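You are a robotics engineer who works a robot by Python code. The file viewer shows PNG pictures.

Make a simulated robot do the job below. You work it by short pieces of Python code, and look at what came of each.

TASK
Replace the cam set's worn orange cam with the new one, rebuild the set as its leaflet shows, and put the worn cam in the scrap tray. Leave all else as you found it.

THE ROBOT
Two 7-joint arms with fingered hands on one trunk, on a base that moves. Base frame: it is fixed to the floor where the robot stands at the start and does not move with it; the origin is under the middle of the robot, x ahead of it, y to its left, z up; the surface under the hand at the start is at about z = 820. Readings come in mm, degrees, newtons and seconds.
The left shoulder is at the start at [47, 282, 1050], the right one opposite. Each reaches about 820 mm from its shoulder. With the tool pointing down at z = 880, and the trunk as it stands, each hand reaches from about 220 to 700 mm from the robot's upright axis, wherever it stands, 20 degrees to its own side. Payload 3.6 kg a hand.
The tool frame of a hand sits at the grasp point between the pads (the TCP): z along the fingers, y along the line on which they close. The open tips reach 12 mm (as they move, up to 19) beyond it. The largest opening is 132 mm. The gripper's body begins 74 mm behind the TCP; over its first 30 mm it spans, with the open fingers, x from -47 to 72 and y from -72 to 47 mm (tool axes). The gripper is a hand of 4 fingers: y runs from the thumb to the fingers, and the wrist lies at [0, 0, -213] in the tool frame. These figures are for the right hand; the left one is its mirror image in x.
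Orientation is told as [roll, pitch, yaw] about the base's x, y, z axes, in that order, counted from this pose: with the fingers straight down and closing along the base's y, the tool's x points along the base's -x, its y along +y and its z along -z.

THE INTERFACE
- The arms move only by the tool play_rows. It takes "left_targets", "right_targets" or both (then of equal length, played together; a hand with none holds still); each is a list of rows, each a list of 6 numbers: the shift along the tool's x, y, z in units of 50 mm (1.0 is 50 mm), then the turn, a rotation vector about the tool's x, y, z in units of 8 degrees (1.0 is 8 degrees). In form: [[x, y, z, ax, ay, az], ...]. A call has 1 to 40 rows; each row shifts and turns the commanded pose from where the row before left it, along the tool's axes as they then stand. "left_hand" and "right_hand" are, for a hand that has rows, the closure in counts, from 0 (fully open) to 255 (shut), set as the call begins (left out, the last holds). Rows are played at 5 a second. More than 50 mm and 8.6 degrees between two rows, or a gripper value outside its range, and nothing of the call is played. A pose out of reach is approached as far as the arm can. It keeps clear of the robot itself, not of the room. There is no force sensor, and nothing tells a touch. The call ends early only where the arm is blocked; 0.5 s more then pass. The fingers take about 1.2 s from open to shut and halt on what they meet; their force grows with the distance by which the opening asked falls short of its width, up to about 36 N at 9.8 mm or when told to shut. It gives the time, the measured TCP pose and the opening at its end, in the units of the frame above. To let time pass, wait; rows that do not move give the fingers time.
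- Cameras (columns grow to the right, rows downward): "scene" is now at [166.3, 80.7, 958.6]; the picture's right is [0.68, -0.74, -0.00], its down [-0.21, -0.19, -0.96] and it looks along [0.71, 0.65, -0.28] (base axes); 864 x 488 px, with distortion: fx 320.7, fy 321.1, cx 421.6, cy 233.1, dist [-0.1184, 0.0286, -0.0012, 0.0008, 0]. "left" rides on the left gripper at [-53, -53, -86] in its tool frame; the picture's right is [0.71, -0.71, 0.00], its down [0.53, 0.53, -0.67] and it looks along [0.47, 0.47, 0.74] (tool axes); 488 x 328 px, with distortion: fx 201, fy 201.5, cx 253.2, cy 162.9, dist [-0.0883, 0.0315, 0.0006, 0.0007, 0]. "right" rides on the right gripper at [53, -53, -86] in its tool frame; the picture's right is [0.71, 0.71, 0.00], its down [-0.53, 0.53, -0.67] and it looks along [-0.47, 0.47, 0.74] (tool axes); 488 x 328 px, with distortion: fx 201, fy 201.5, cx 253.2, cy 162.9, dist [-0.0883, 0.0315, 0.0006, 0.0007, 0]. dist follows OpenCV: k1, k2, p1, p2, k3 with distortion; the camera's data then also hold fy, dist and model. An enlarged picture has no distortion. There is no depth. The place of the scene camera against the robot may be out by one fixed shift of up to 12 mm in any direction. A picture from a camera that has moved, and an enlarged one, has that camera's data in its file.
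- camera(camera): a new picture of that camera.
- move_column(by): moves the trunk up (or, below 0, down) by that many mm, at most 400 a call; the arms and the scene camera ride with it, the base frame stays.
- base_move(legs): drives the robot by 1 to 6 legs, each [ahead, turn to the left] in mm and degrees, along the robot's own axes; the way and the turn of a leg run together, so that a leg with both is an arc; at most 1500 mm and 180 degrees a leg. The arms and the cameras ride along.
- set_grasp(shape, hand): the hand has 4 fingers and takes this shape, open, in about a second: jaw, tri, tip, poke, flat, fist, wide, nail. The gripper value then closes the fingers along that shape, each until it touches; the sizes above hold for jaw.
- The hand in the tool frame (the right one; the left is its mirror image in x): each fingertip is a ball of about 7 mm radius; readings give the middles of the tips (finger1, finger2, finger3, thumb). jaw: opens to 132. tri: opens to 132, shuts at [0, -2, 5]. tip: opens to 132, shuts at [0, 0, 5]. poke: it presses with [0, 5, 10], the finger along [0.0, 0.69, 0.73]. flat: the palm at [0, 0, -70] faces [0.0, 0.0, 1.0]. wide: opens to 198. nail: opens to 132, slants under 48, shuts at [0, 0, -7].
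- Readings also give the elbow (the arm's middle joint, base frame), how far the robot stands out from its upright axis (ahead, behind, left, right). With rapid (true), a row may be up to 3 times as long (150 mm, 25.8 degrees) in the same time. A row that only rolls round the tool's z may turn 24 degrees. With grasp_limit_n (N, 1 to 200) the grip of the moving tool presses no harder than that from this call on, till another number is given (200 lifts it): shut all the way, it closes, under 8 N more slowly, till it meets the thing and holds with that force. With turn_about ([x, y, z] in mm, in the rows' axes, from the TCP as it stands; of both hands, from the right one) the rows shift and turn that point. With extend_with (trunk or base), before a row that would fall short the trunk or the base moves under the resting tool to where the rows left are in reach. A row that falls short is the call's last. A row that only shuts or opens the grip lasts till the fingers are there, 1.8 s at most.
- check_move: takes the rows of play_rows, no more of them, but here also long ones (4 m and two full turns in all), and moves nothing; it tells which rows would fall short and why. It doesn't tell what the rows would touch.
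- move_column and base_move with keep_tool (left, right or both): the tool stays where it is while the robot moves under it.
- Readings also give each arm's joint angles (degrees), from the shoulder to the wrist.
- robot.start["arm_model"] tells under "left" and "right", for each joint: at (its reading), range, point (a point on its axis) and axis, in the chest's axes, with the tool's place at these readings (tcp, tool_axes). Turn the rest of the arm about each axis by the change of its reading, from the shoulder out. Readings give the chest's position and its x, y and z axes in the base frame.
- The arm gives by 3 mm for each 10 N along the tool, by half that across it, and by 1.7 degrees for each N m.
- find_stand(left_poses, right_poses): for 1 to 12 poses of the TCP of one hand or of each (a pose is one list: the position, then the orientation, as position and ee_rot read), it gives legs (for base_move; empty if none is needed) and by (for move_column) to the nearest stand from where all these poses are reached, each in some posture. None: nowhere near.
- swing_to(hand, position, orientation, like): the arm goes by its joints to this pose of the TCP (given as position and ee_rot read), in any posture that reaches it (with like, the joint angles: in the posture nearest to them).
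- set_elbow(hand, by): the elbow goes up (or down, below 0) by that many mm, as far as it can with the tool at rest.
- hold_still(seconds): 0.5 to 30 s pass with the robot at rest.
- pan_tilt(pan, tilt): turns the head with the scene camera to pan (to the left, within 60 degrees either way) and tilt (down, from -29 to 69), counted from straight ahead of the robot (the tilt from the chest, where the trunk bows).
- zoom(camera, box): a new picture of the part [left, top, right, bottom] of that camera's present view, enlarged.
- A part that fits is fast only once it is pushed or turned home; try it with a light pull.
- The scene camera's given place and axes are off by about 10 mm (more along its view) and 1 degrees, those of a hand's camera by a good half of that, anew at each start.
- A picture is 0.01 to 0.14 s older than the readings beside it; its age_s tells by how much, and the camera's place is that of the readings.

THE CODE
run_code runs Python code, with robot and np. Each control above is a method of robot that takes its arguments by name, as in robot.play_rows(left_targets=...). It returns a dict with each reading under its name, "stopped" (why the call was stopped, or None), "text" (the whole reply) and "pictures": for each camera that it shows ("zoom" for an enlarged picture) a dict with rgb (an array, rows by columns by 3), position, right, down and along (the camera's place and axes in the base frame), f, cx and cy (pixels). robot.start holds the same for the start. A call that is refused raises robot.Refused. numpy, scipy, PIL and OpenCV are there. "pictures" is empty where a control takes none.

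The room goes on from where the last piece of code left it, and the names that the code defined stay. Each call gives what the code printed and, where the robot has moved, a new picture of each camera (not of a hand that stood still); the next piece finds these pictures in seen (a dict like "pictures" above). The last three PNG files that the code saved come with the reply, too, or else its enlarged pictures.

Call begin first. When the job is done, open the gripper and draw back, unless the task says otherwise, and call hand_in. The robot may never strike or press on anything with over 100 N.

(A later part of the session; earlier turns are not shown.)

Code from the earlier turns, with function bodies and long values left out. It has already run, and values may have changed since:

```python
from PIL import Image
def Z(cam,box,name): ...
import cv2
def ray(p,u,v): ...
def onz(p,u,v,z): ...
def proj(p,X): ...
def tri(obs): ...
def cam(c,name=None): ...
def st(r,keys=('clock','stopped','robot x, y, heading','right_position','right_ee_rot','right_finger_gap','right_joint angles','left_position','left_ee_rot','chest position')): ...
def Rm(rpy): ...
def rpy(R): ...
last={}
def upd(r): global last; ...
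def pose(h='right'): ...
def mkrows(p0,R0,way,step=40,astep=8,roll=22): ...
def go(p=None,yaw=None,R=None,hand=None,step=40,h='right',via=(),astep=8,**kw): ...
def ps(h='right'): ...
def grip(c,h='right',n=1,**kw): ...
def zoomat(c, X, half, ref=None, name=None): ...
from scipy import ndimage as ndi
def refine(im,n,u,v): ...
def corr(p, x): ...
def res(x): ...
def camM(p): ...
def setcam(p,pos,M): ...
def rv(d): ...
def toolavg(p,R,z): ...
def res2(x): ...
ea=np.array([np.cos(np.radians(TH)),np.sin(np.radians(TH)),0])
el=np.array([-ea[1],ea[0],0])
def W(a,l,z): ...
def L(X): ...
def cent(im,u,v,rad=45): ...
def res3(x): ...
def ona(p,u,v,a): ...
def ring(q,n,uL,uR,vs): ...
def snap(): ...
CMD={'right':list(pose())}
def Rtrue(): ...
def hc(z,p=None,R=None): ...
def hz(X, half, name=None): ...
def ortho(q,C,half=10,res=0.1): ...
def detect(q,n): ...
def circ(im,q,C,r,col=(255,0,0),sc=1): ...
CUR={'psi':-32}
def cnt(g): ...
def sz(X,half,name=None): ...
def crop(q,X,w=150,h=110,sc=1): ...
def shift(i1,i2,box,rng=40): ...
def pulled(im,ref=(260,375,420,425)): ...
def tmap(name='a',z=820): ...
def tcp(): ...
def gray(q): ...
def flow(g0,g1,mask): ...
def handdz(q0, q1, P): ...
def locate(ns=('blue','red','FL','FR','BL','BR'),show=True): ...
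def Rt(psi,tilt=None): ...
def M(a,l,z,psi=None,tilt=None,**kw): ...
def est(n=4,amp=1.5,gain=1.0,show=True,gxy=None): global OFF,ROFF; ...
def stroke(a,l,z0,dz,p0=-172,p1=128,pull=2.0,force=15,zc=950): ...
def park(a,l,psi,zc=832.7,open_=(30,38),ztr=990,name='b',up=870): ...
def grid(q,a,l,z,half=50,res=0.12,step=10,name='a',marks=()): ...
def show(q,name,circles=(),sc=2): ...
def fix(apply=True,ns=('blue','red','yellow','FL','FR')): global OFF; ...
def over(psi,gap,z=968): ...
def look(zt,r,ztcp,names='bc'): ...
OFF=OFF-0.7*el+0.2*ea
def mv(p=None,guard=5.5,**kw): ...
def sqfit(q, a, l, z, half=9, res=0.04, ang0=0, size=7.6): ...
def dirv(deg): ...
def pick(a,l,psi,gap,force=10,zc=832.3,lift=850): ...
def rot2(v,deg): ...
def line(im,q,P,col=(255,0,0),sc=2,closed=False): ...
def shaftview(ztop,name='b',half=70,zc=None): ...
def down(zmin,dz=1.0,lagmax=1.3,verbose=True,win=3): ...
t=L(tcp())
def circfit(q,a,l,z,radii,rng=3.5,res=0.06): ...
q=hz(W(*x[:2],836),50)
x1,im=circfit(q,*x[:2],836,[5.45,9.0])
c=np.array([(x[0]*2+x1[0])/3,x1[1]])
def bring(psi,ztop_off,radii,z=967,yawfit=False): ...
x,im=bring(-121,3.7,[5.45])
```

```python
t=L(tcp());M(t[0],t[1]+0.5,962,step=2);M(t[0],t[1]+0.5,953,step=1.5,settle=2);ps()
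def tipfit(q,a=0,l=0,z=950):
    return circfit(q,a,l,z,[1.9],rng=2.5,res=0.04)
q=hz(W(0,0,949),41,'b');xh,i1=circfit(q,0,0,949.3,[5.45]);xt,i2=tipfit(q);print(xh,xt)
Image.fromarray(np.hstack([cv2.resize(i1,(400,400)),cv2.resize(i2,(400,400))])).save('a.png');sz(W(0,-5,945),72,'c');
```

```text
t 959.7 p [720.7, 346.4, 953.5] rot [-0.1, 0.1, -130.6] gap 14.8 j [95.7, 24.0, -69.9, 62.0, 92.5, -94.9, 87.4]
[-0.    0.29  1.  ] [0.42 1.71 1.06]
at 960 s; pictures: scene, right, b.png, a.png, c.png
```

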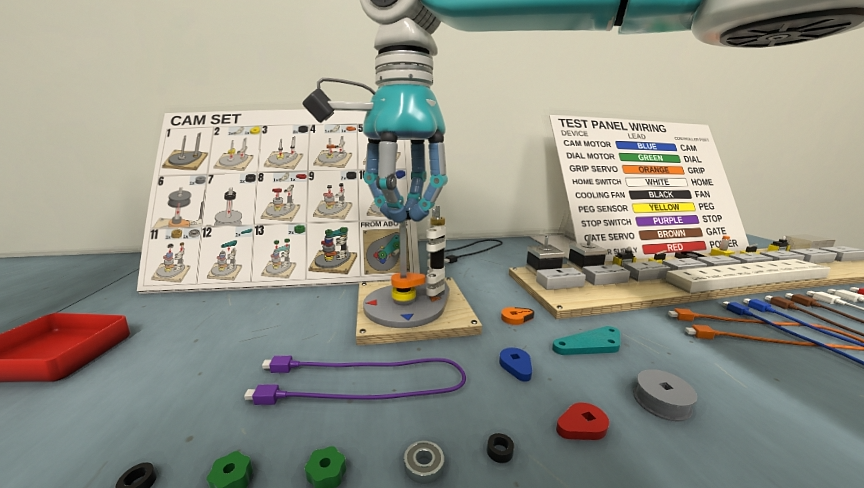

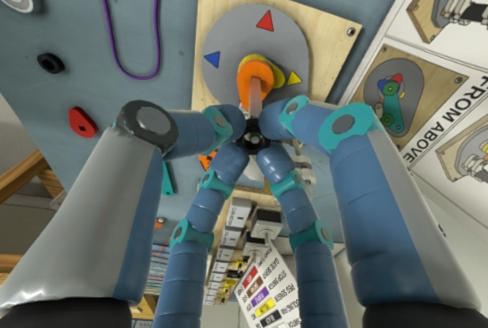

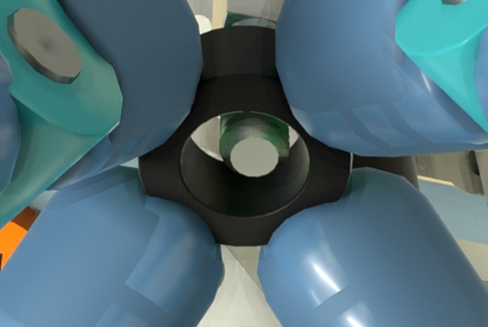

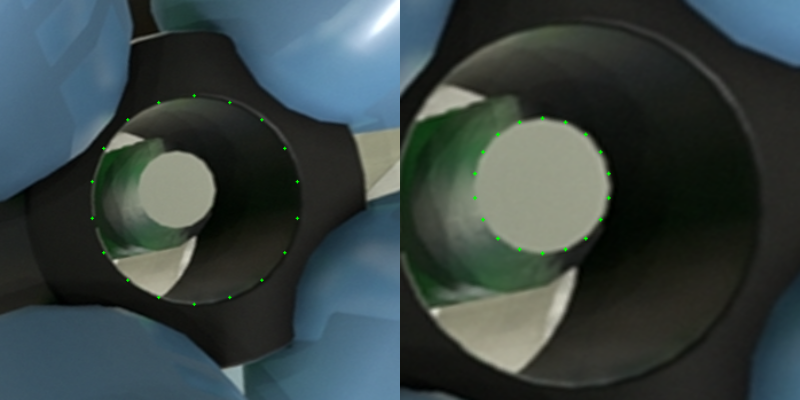

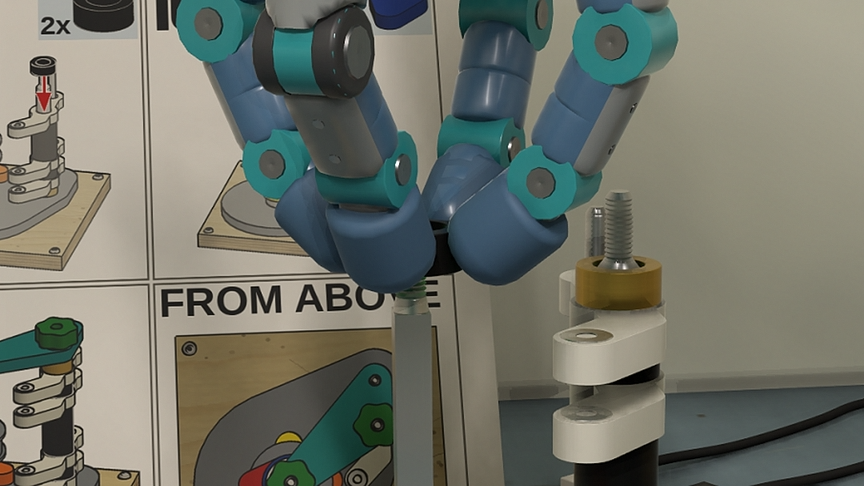

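```python
def centre(fit,n=4,tol=0.3,gain=0.85):
    # servo the held part's hole on to the stud tip, both seen in one picture
    global OFF
    for k in range(n):
        q=hz(W(0,0,949),41);xh,i1=fit(q);xt,i2=tipfit(q);d=xt[:2]-xh[:2];print('hole',xh,'tip',xt,'d',d)
        if np.abs(d).max()<tol: break
        mv(CMD['right'][0]+gain*(d[0]*ea+d[1]*el),settle=2)
    OFF=OFF-xt[0]*ea-xt[1]*el
    Image.fromarray(np.hstack([cv2.resize(i1,(400,400)),cv2.resize(i2,(400,400))])).save('a.png')
    return d
est(gxy=0)
centre(lambda q:circfit(q,0,0,tcp()[2]-3.9,[5.45]))
print(down(938,dz=1.5,lagmax=1.5));ps()
hz(W(0,0,937),50,'b');sz(W(0,-5,935),72,'c');
```

```text
est [ 0.47 -0.71 -0.34  0.14  0.01 -0.2 ]
hole [0.02 0.24 1.01] tip [-0.59  0.84  1.06] d [-0.61  0.59]
hole [-0.5   0.76  1.01] tip [-0.57  0.87  1.05] d [-0.08  0.11]
[(951.2, -1.86), (949.7, -0.88), (948.2, -0.93), (946.7, -1.97), (945.2, -1.32), (943.7, -0.91), (942.2, -1.86), (940.7, -1.05), (939.2, -1.81)] total -12.61 
(False, np.float64(940.0547075507623))
t 974.4 p [720.6, 345.9, 938.6] rot [-0.1, 0.1, -130.6] gap 14.1 j [94.4, 23.5, -70.2, 62.3, 91.5, -93.9, 87.6]
at 974 s; pictures: scene, right, a.png, b.png, c.png
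```

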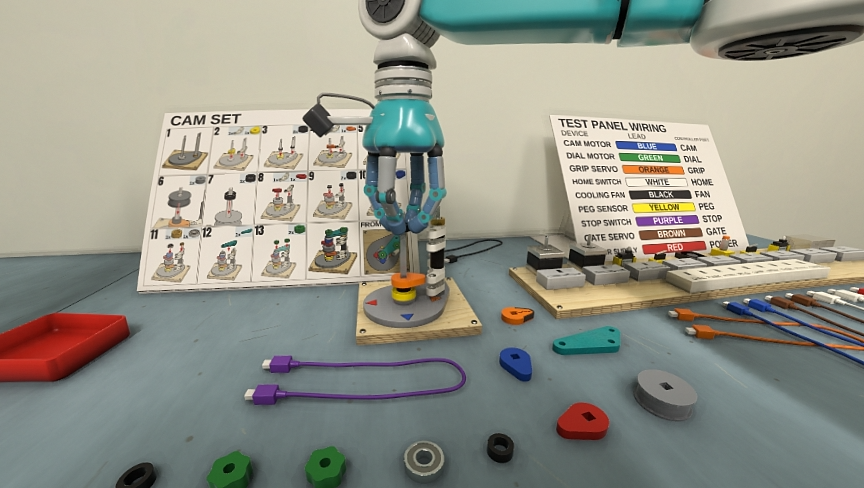

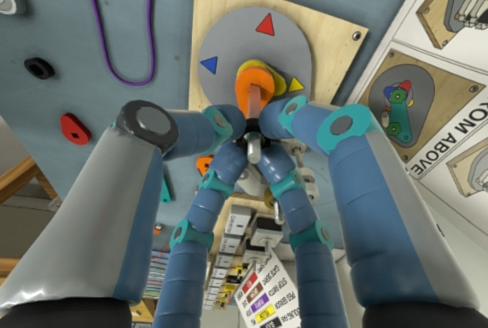

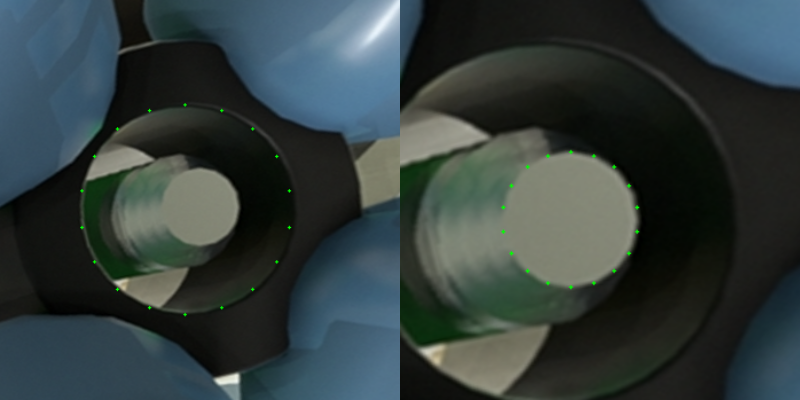

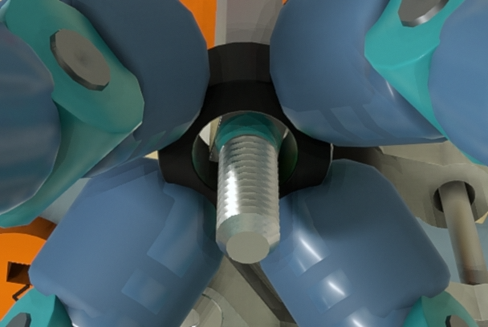

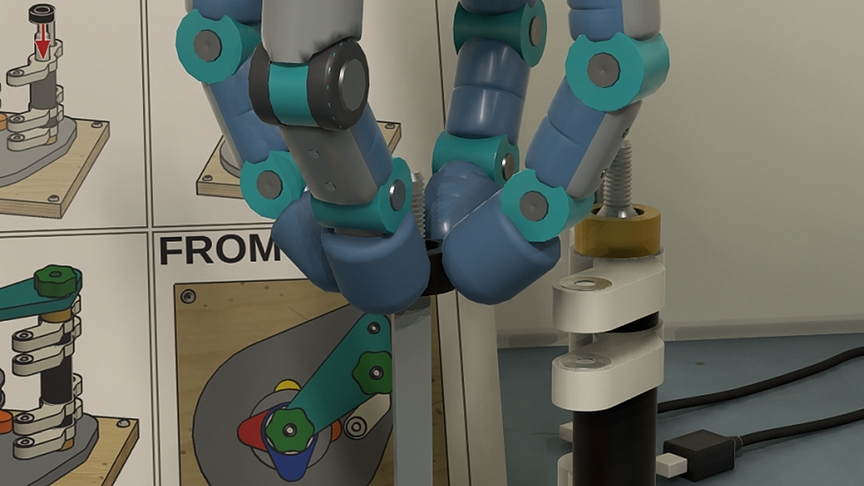

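```python
print(down(892,dz=4,lagmax=2.5));print(down(883.5,dz=1.2,lagmax=1.3));ps()
def letgo(gap,ztop,up=975,name='a'):
    grip(cnt(gap),n=2);t=L(tcp());M(t[0],t[1],t[2]+10,step=2.5);M(t[0],t[1],up,step=6);M(t[0],t[1],990)
    return sz(W(0,-10,ztop-5),72,name)
letgo(27,878);
```

```text
[(935.2, -3.76), (931.2, -4.41), (927.2, -3.91), (923.2, -3.71), (919.2, -2.83), (915.2, -4.08), (911.2, -3.94), (907.2, -4.89), (903.2, -3.34), (899.2, -3.98), (895.2, -4.22)] total -43.07 
(False, np.float64(896.0873318245156))
[(894.0, -0.96), (892.8, -0.98), (891.6, -2.21), (890.4, -0.93), (889.2, -0.98), (888.0, -0.92), (886.8, -3.8), (885.6, -0.6), (884.4, -1.07)] total -12.46 
(False, np.float64(882.7045029793803))
t 996.6 p [721.6, 348.4, 881.7] rot [-0.1, 0.1, -130.6] gap 13.9 j [89.3, 21.8, -72.8, 62.1, 88.3, -88.7, 87.5]
at 1003 s; pictures: scene, right, a.png
```

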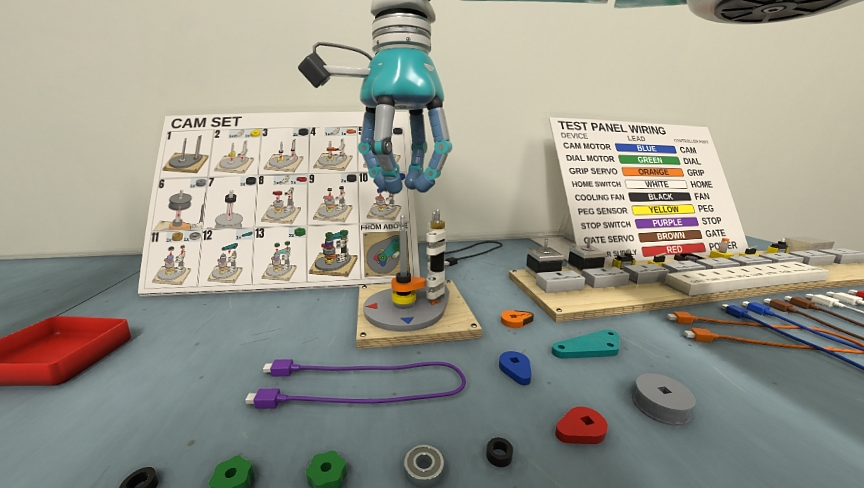

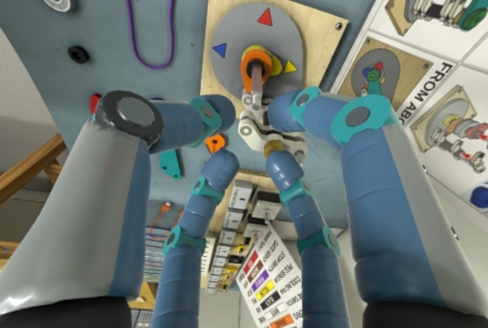

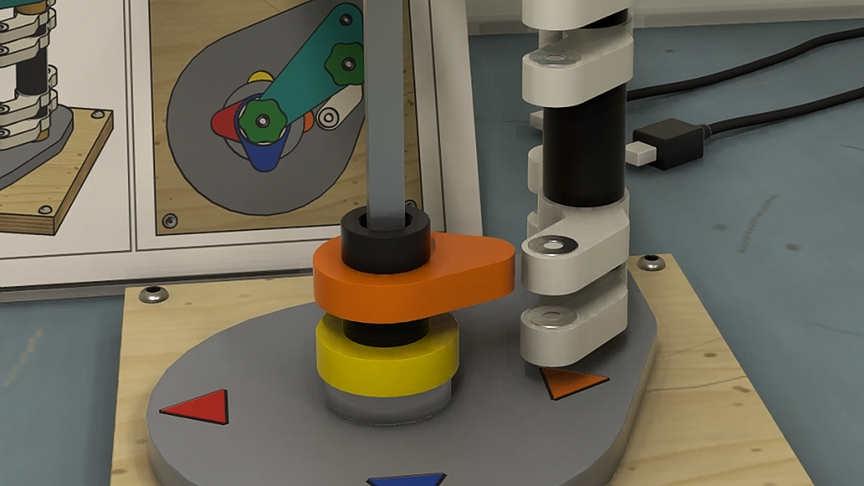

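```python
def visit(a,l,psi,gap,z=862,ztr=990):
    M(a,l,ztr,psi,hand=cnt(gap));M(a,l,z+6,step=25);est(6);M(a,l,z,settle=2)
visit(-184.7,-194.6,-120,54,z=865)
q=hz(W(-184.7,-194.6,836),50);x,im=sqfit(q,-184.7,-194.6,836,ang0=0);print(x)
def pick(a,l,psi,gap,force=10,zc=832.3,lift=850,z0=852):
    M(a,l,z0,psi,hand=cnt(gap));M(a,l,zc+6,step=4,settle=2);M(a,l,zc,step=1.5,settle=2);z=last['right_position'][2]
    grip(255,grasp_limit_n=force);grip(255,n=2);g0=last['right_finger_gap']
    M(a,l,zc+6,step=1.5);M(a,l,lift,step=4,settle=2);print('z',z,'gap',g0,last['right_finger_gap'],last['right_fingertips'])
pick(x[0],x[1],x[2]-120,54,force=12,zc=835,lift=855,z0=860)
q=hz(tcp(),70,'b');x2,im2=sqfit(q,x[0],x[1],856,ang0=x[2]);print(x2,L(tcp()))
Image.fromarray(np.hstack([im,im2])).save('a.png')
```

```text
est [-0.74  2.1   0.74 -0.4  -0.02 -0.2 ]
[-184.17 -195.02   -0.92    7.75]
z 833.7 gap 34.2 34.2 [[23.5, -0.1, 4.8], [-0.9, 24.0, 5.7], [-23.6, 0.0, 5.2], [0.7, -22.5, 5.1]]
[-183.03 -196.84   -1.39    7.96] [-184.17 -195.02  855.  ]
at 1018 s; pictures: scene, right, b.png, a.png
```

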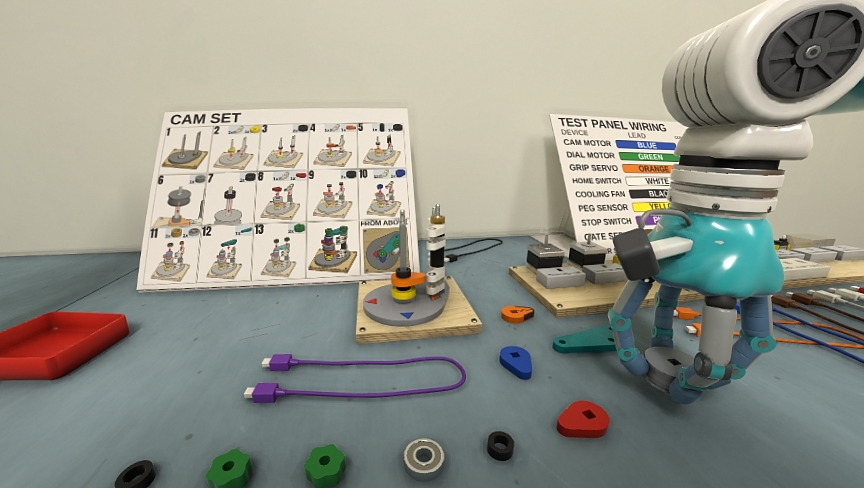

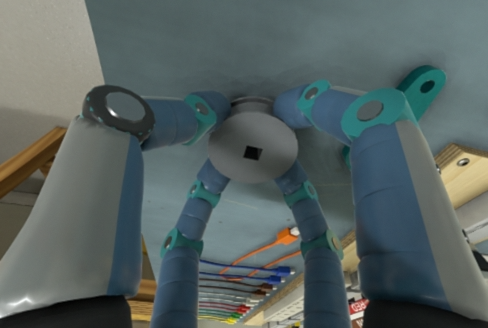

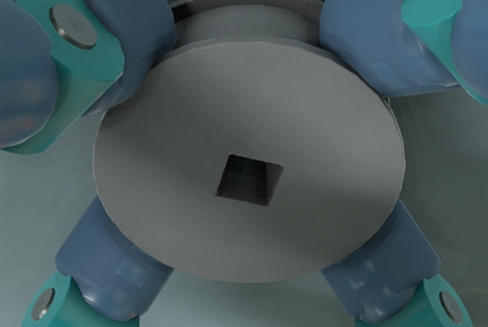

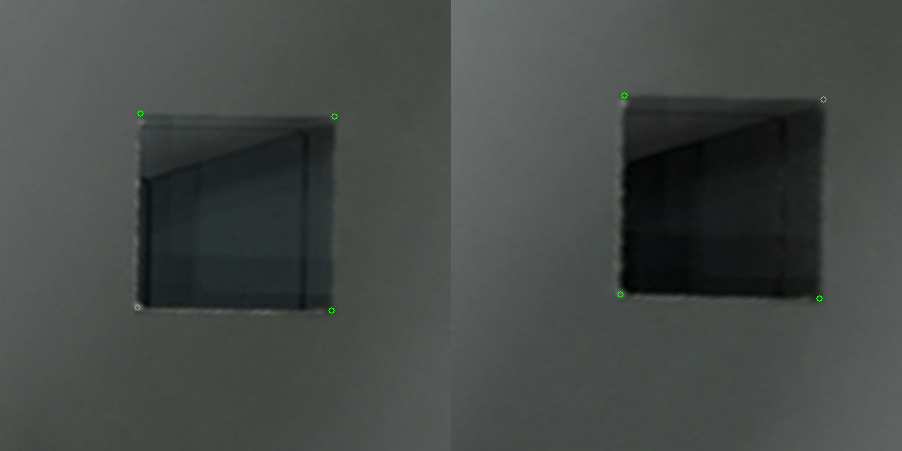

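```python
def zfit(q,a,l,z,r):
    for k in range(3):
        x,im=circfit(q,a,l,z,[r],res=0.08);h=q['position'][2]-z;z=z+h*(1-1/x[2]);a,l=x[:2]
        cam_=L(q['position']);a=cam_[0]+(a-cam_[0])/x[2];l=cam_[1]+(l-cam_[1])/x[2]
    return a,l,z,im
a_,l_,z_,im=zfit(q,x2[0],x2[1],856,21.5);print(a_,l_,z_)
x2,im2=sqfit(q,a_,l_,z_,ang0=x[2]);print(x2)
t=L(tcp());ztop=z_-t[2]
dpsi=0-x2[2];hoff=rot2(x2[:2]-t[:2],dpsi);psi=CUR['psi']+dpsi;print(hoff,psi,ztop)
M(t[0],t[1],995,step=20);M(*-hoff,995,psi,step=20);M(*-hoff,975);est(6);M(*-hoff,975);fix();M(*-hoff,968,settle=2)
q=shaftview(968+ztop);x3,im=sqfit(q,0,0,968+ztop,ang0=0);print(x3);sz(W(0,-5,950),72,'c');locate(('blue','red','yellow','FL','BL'))
```

```text
-183.5628400752141 -195.39544384165276 857.7314180278876
[-183.38 -195.42   -1.31    7.78]
[ 0.8  -0.39] -119.60712418645635 2.731418027887571
est [ 0.51 -0.83 -1.08 -0.13 -0.16 -0.09]
[('blue', [0.39, -0.59]), ('red', [0.3, -0.59]), ('yellow', [0.32, -0.54]), ('FR', [1.66, -0.04])]
[ 0.1  -0.02  0.01  7.72]
[('blue', [0.86, 0.65]), ('red', [0.67, 0.54]), ('yellow', [0.53, 0.71]), ('BL', [1.23, 0.63])]
at 1032 s; pictures: scene, right, b.png, c.png
```

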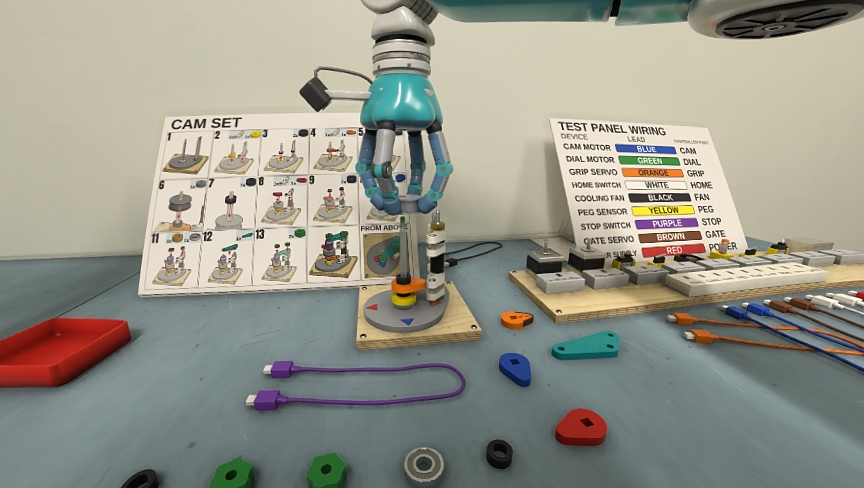

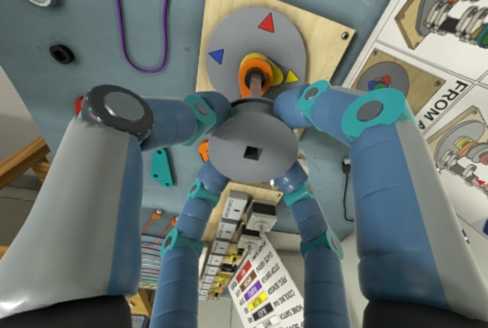

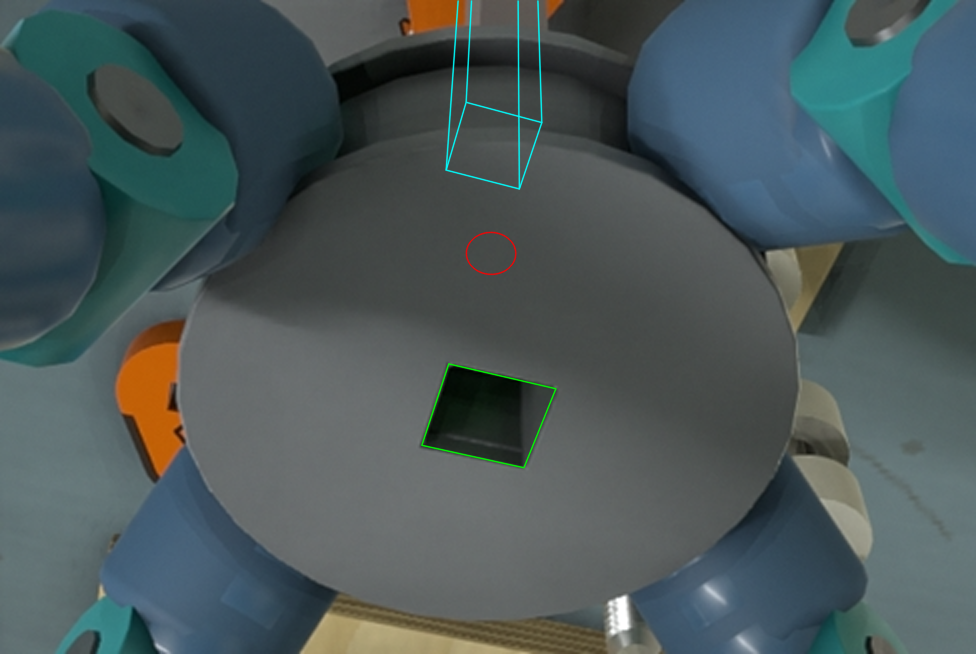

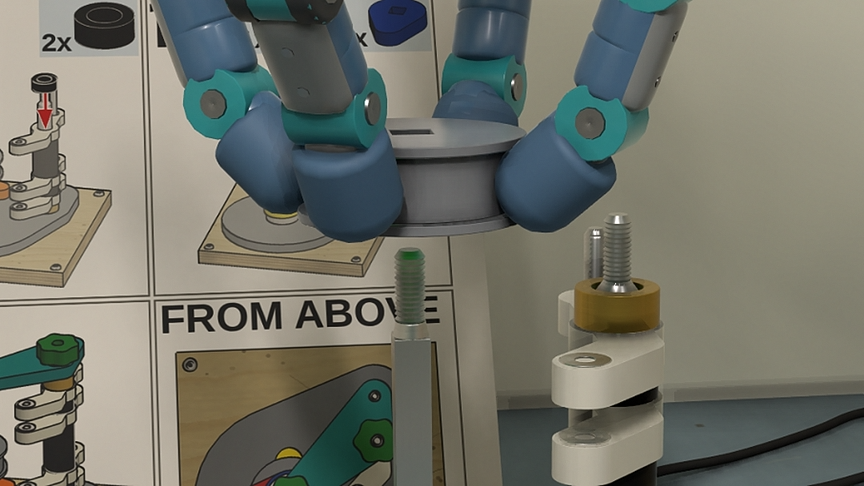

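```python
fix();M(*-hoff,966,settle=2);locate(('blue','red','yellow'))
print(down(938,dz=1.5,lagmax=1.8));ps()
hz(W(0,0,942),70,'b');sz(W(0,-5,935),72,'c');
```

```text
[('blue', [0.86, 0.64]), ('red', [0.68, 0.54]), ('yellow', [0.53, 0.71])]
[('blue', [-0.6, -0.51]), ('red', [-0.85, -0.62]), ('yellow', [-0.91, -0.43])]
[(964.5, -0.95), (963.0, -2.46), (961.5, -0.95), (960.0, -2.07), (958.5, -0.95), (957.0, -1.92), (955.5, -1.3), (954.0, -0.99), (952.5, -1.39), (951.0, -1.99), (949.5, -0.95), (948.0, -1.66), (946.5, -0.92), (945.0, -2.02), (943.5, -1.4), (942.0, -1.3), (940.5, -1.63), (939.0, -1.66)] total -26.51 
(False, np.float64(939.4885017505856))
t 1052.5 p [721.2, 349.6, 940.1] rot [-0.4, -0.2, -128.6] gap 34.6 j [93.8, 22.3, -70.1, 60.5, 91.0, -93.9, 84.8]
at 1052 s; pictures: scene, right, b.png, c.png
```

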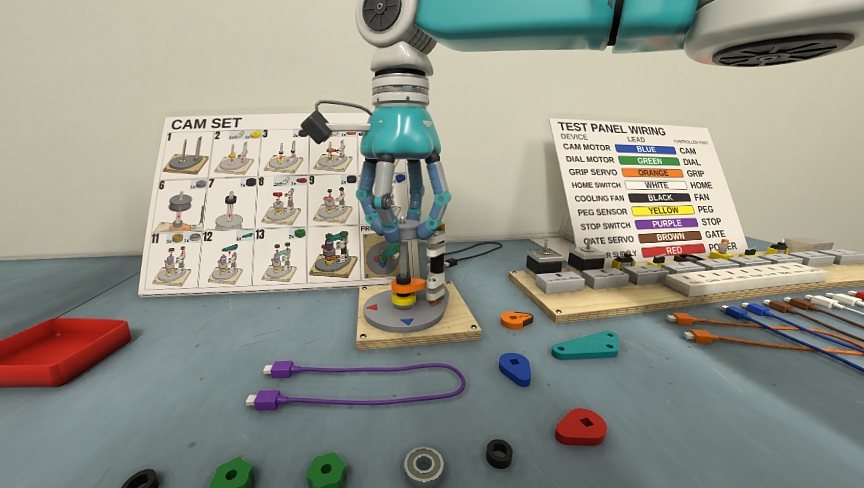

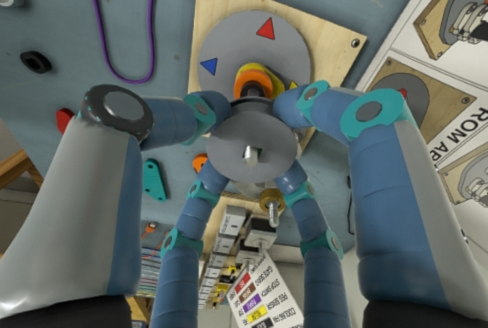

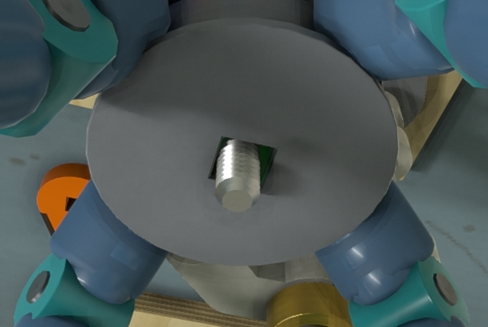

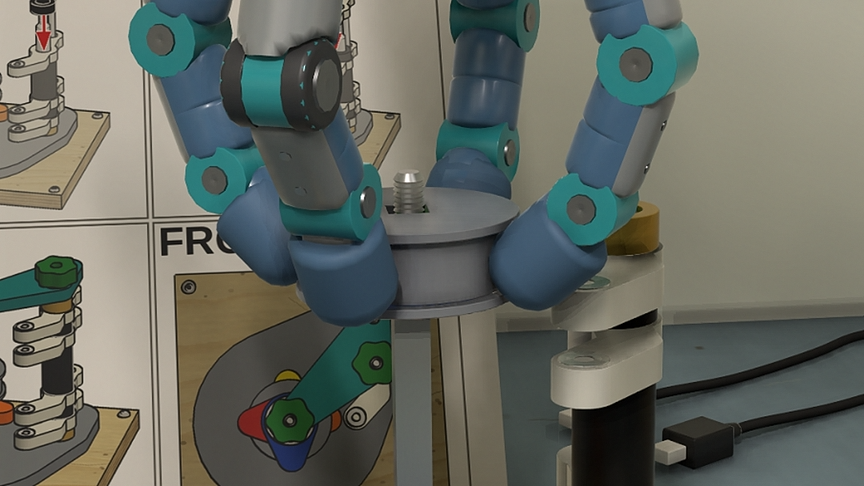

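```python
print(down(900,dz=3,lagmax=2.3));print(down(890,dz=1.0,lagmax=1.2));ps()
letgo(48,894);
```

```text
[(936.0, -3.02), (933.0, -2.64), (930.0, -2.57), (927.0, -2.52), (924.0, -3.22), (921.0, -2.74), (918.0, -3.29), (915.0, -2.54), (912.0, -3.79), (909.0, -2.0), (906.0, -4.08), (903.0, -1.68), (900.0, -3.21)] total -37.32 
(False, np.float64(901.6822717305114))
[(899.0, -0.87), (898.0, -1.32), (897.0, -0.72), (896.0, -0.49), (895.0, -2.08), (894.0, -0.72), (893.0, -0.91), (892.0, -0.95), (891.0, -0.45), (890.0, -0.01)] total -8.5 STALL
(True, np.float64(891.5018572863463))
t 1077.8 p [721.9, 349.6, 892.9] rot [-0.3, -0.2, -128.6] gap 34.2 j [89.4, 21.1, -71.6, 60.9, 87.9, -90.1, 84.9]
at 1084 s; pictures: scene, right, a.png
```

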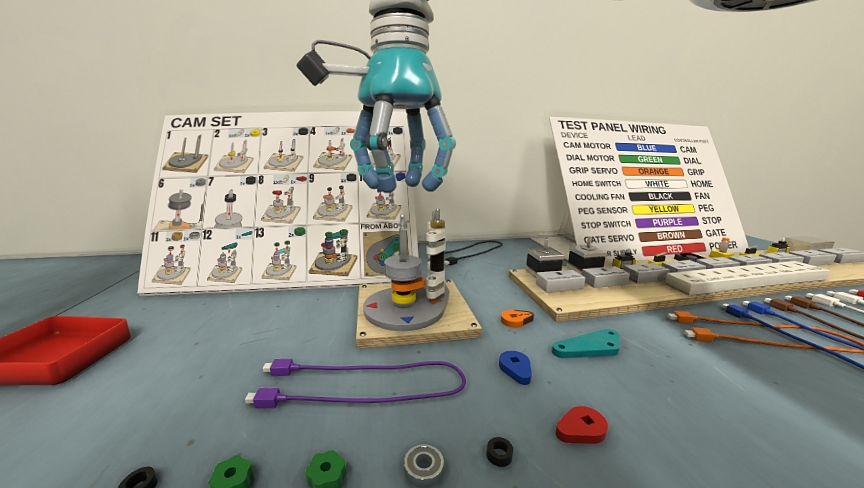

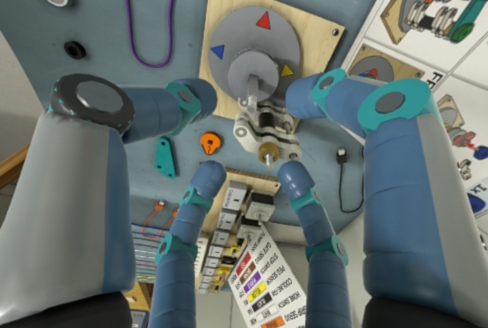

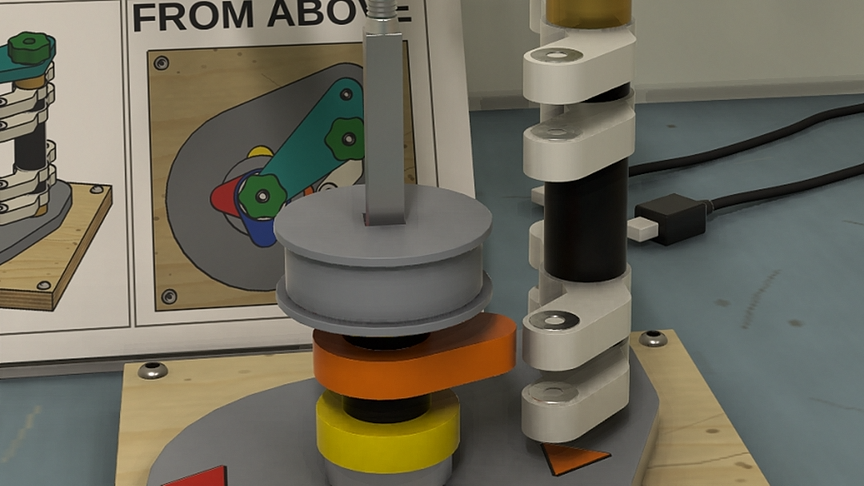

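```python
M(-110,100,985,-45,hand=cnt(28));M(-194.3,190,900);M(-194.3,190,862,step=15);est(6);M(-194.3,190,855,settle=2)
def pickring(a,l,radii,gap,force=8,zpress=831.7):
    q=hz(W(a,l,828),50);x,im=circfit(q,a,l,828,radii);print(x);Image.fromarray(im).save('a.png')
    M(*x[:2],845,hand=cnt(gap),step=4,settle=3);M(*x[:2],837,step=2,settle=2)
    print(down(829.5,dz=1,lagmax=0.75,win=2))
    grip(255,grasp_limit_n=force);grip(255,n=2);g0=last['right_finger_gap']
    M(*x[:2],839,step=1.2);M(*x[:2],850,step=3,settle=4);print('gap',g0,last['right_finger_gap'],last['right_fingertips'])
    return hz(W(*x[:2],846),60,'b')
q=pickring(-194.3,190,[5.45,9],24)
```

```text
est [2.07 0.29 0.39 0.39 0.28 0.1 ]
[-195.21  189.74    0.98]
[(836.0, 0.23)] total 0.23 STALL
(True, np.float64(837.2331788488389))
gap 7.8 7.8 [[9.8, 0.2, 5.5], [0.3, 9.0, 4.9], [-9.4, 0.1, 5.3], [0.3, -7.0, 4.3]]
at 1102 s; pictures: scene, right, a.png, b.png
```

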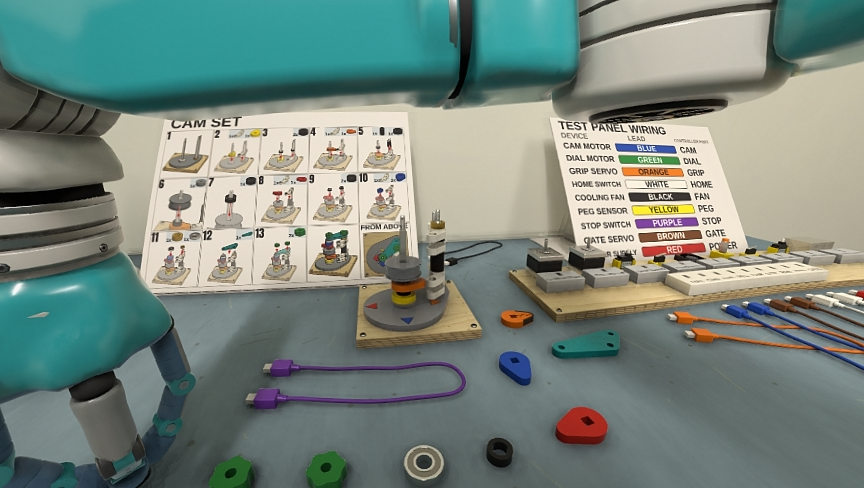

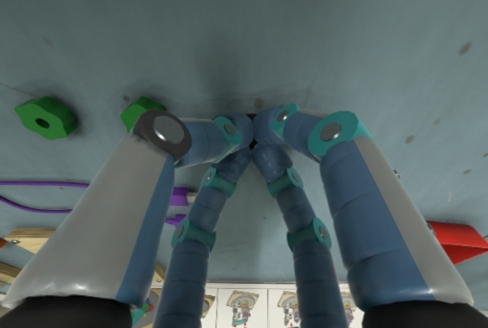

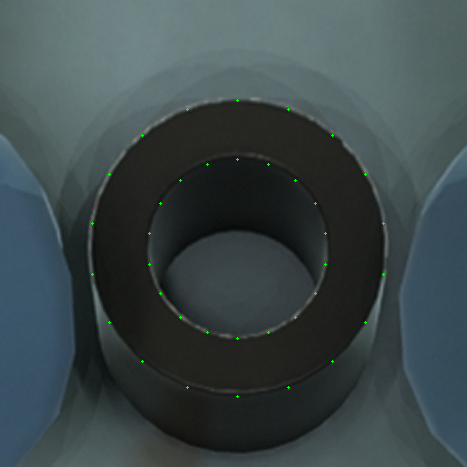

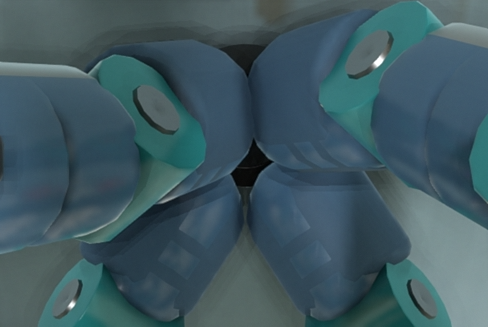

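```python
t=L(tcp());M(t[0],t[1],840,step=2.5);M(t[0],t[1],836.5,step=1,settle=2);ps()
grip(cnt(20));grip(cnt(30));M(t[0],t[1],855,step=4,settle=2)
upd(robot.pan_tilt(pan=20,tilt=35))
q=hz(W(t[0],t[1],828),50,'b');x,im=circfit(q,t[0],t[1],828,[5.45,9]);print(x);Image.fromarray(im).save('a.png')
```

```text
t 1104.2 p [559.7, 568.0, 838.7] rot [-0.1, -0.1, -54.3] gap 7.8 j [92.1, -2.5, -77.5, 73.8, 84.7, -85.1, 47.2]
[-195.78  189.1     0.99]
at 1109 s; pictures: scene, right, b.png, a.png
```

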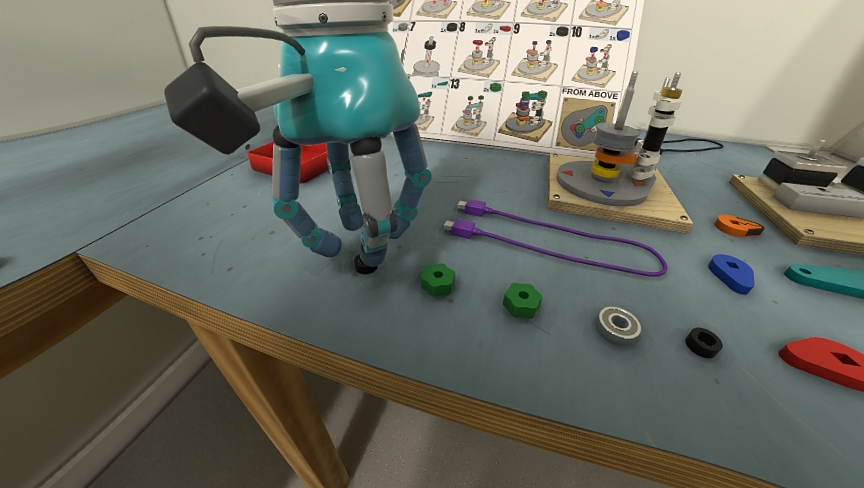

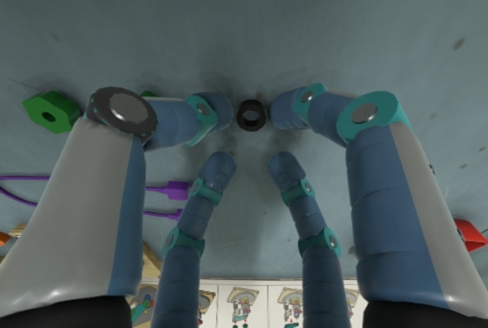

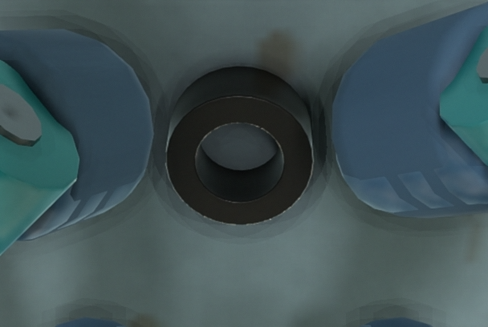

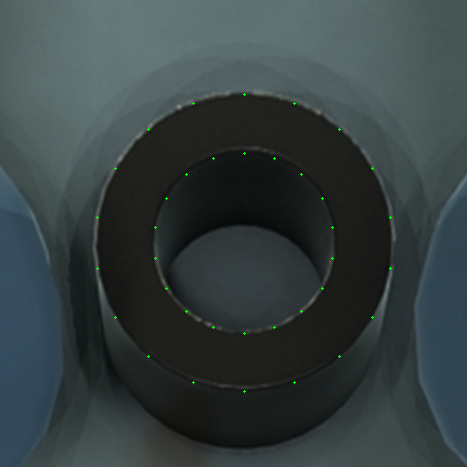

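```python
def pickring(a,l,radii,gap,force=8):
    est(6);M(a,l,855,settle=2)
    q=hz(W(a,l,828),50);x,im=circfit(q,a,l,828,radii);print(x);Image.fromarray(im).save('a.png')
    M(*x[:2],845,hand=cnt(gap),step=4,settle=3);M(*x[:2],836,step=2,settle=2)
    for k in range(3):
        s_,z=down(829.5,dz=1,lagmax=0.75,win=2)
        if tcp()[2]<=832.6: break
    grip(255,grasp_limit_n=force);grip(255,n=2);g0=last['right_finger_gap']
    M(*x[:2],839,step=1.2);M(*x[:2],850,step=3,settle=4);print('gap',g0,last['right_finger_gap'],last['right_fingertips'])
    return hz(W(*x[:2],846),60,'b')
q=pickring(*x[:2],[5.45,9],24)
```

```text
est [-0.09  0.25 -0.16 -0.28  0.05  0.1 ]
[-195.55  188.58    0.99]
[(835.0, -0.89), (834.0, -1.12), (833.0, -1.18), (832.0, -0.56), (831.0, -0.49)] total -4.24 STALL
gap 13.7 13.6 [[12.9, 0.9, 5.0], [0.1, 12.7, 5.3], [-13.2, -0.1, 4.9], [0.1, -13.0, 4.6]]
at 1125 s; pictures: scene, right, a.png, b.png
```

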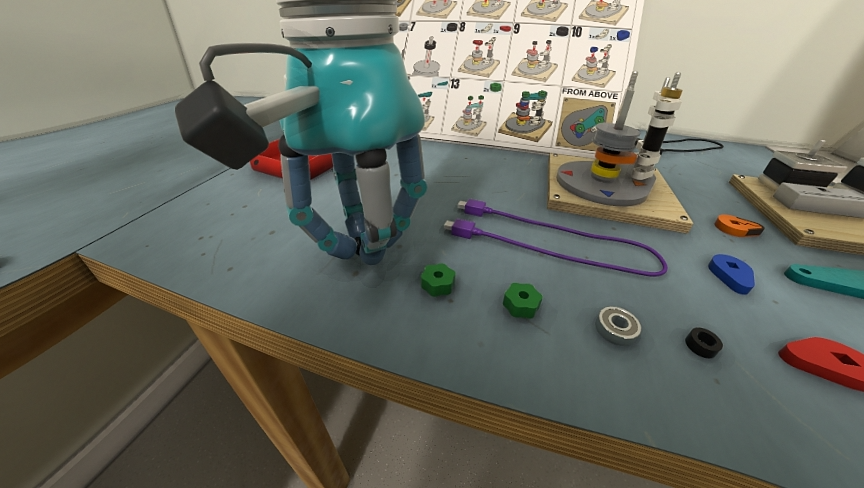

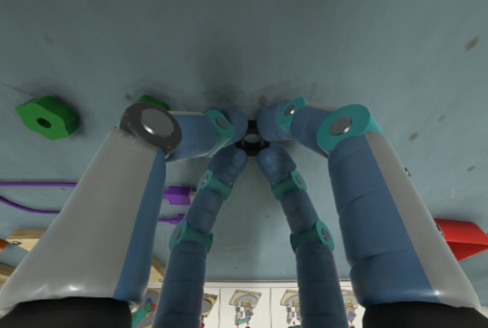

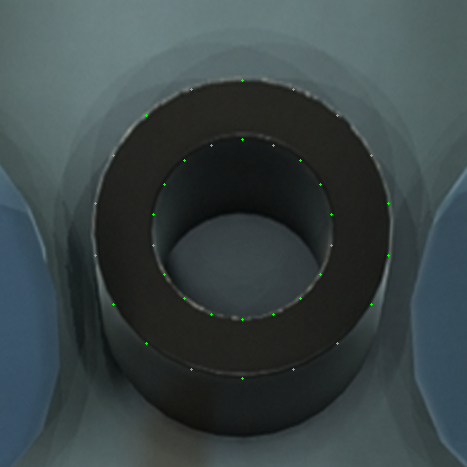

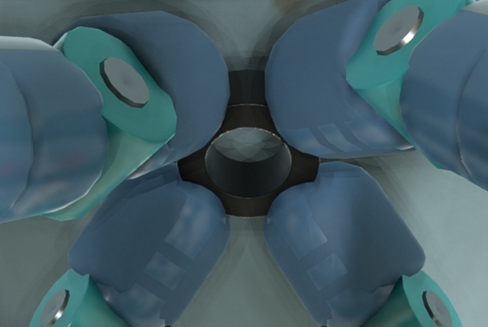

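```python
t=L(tcp());M(t[0],t[1],900,step=15);M(-110,100,985,step=20)
upd(robot.pan_tilt(pan=-8,tilt=15))
x,im=bring(-123,4.2,[5.45])
t=L(tcp());M(t[0],t[1],962,step=2);M(t[0],t[1],953.5,step=1.5,settle=2);est(gxy=0);t=L(tcp());M(t[0],t[1],953.5)
centre(lambda q:circfit(q,0,0,tcp()[2]-4.2,[5.45]))
print(down(938,dz=1.5,lagmax=1.5));ps()
hz(W(0,0,937),50,'b');sz(W(0,-5,935),72,'c');
```

```text
est [-0.77 -0.96 -0.58  0.14  0.01  0.2 ]
[('blue', [0.02, -0.59]), ('red', [0.22, -0.56]), ('yellow', [0.26, -0.83])]
hole [0.22 0.06 1.01] gap 14.0
est [ 0.25 -1.22 -0.31  0.15 -0.14 -0.4 ]
hole [0.04 0.02 1.01] tip [-0.24  0.97  1.05] d [-0.28  0.96]
hole [-0.12  0.9   1.  ] tip [-0.44  0.65  1.05] d [-0.32 -0.25]
hole [-0.38  0.69  1.  ] tip [-0.4   1.41  1.05] d [-0.03  0.72]
hole [-0.45  1.3   1.  ] tip [-0.4   0.75  1.05] d [ 0.05 -0.55]
[(952.0, -1.26), (950.5, -1.22), (949.0, -1.91), (947.5, -1.97), (946.0, -0.74), (944.5, -1.87), (943.0, -1.04), (941.5, -1.66), (940.0, -1.26), (938.5, -1.27)] total -14.2 
(False, np.float64(939.2990485707452))
t 1166.4 p [722.0, 349.9, 938.4] rot [-0.1, 0.0, -132.2] gap 13.3 j [93.8, 22.9, -68.9, 61.8, 90.2, -94.6, 89.1]
at 1166 s; pictures: scene, right, a.png, b.png, c.png
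```

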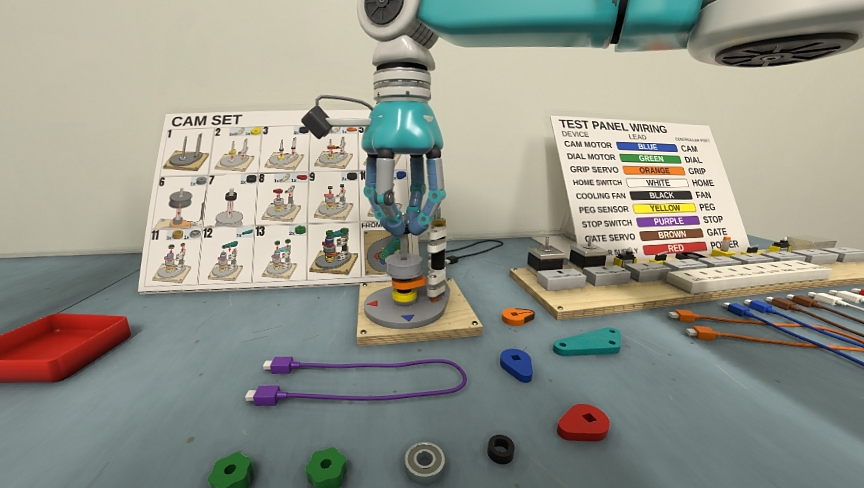

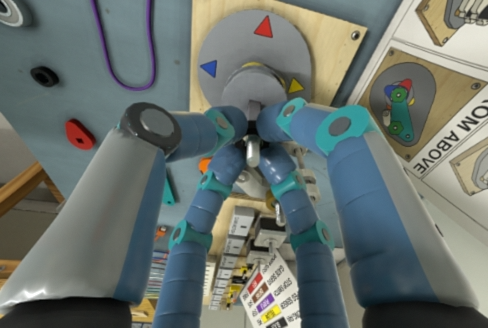

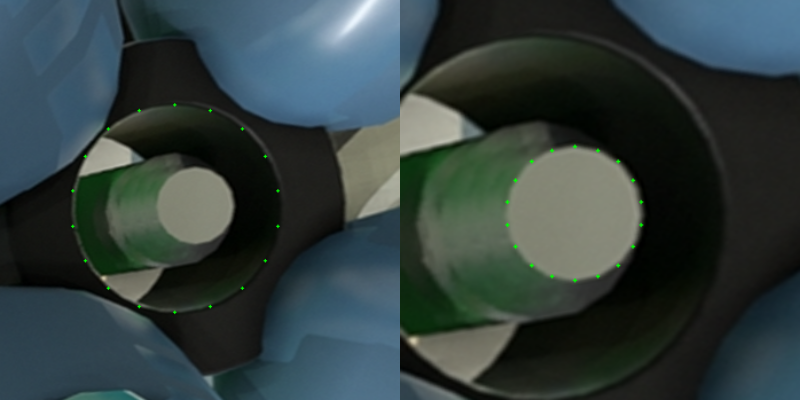

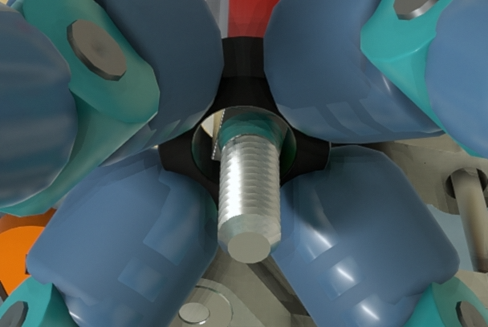

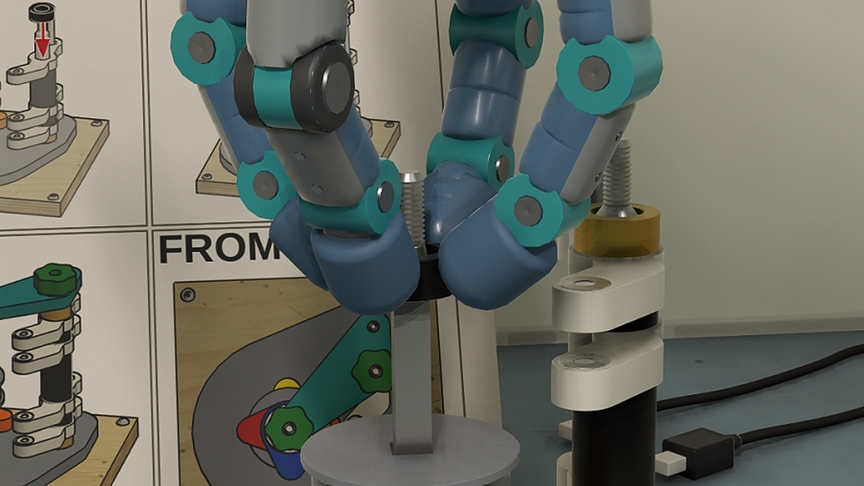

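```python
print(down(915,dz=3.5,lagmax=2.5));print(down(907,dz=1.0,lagmax=1.2));ps()
letgo(27,902,name='c')
visit(-190.9,-118.5,-112,44,z=858)
q=hz(W(-190.9,-118.5,828),50);x,im=sqfit(q,-190.9,-118.5,828,ang0=98);print(x)
c=x[:2]+1.6*dirv(x[2]-30)
pick(*c,x[2]-210,43)
q=hz(tcp()-[0,0,4],60,'b');x2,im2=sqfit(q,x[0],x[1],846,ang0=x[2]);print(x2,L(tcp()))
Image.fromarray(np.hstack([im,im2])).save('a.png')
```

```text
[(935.0, -4.51), (931.5, -2.93), (928.0, -2.9), (924.5, -3.96), (921.0, -3.26), (917.5, -2.88)] total -20.44 
(False, np.float64(918.0606057371925))
[(916.5, -1.31), (915.5, -0.94), (914.5, -0.95), (913.5, -1.55), (912.5, -0.95), (911.5, -0.95), (910.5, -0.96), (909.5, -0.93), (908.5, -0.03), (907.5, -1.36)] total -9.93 
(False, np.float64(907.5747529941556))
t 1184.0 p [722.0, 349.9, 908.7] rot [-0.1, 0.0, -132.2] gap 13.9 j [90.9, 22.1, -69.8, 62.2, 88.2, -92.2, 89.2]
est [-0.5   0.65 -0.29 -0.1   0.16  0.07]
[-190.29 -119.18   97.11    7.61]
z 833.5 gap 26.9 27.2 [[19.4, -0.1, 4.9], [0.3, 18.9, 4.8], [-20.2, 0.3, 5.2], [0.2, -19.4, 5.5]]
[-189.96 -119.5   102.84    7.65] [-189.67 -117.71  850.  ]
at 1205 s; pictures: scene, right, c.png, b.png, a.png
```

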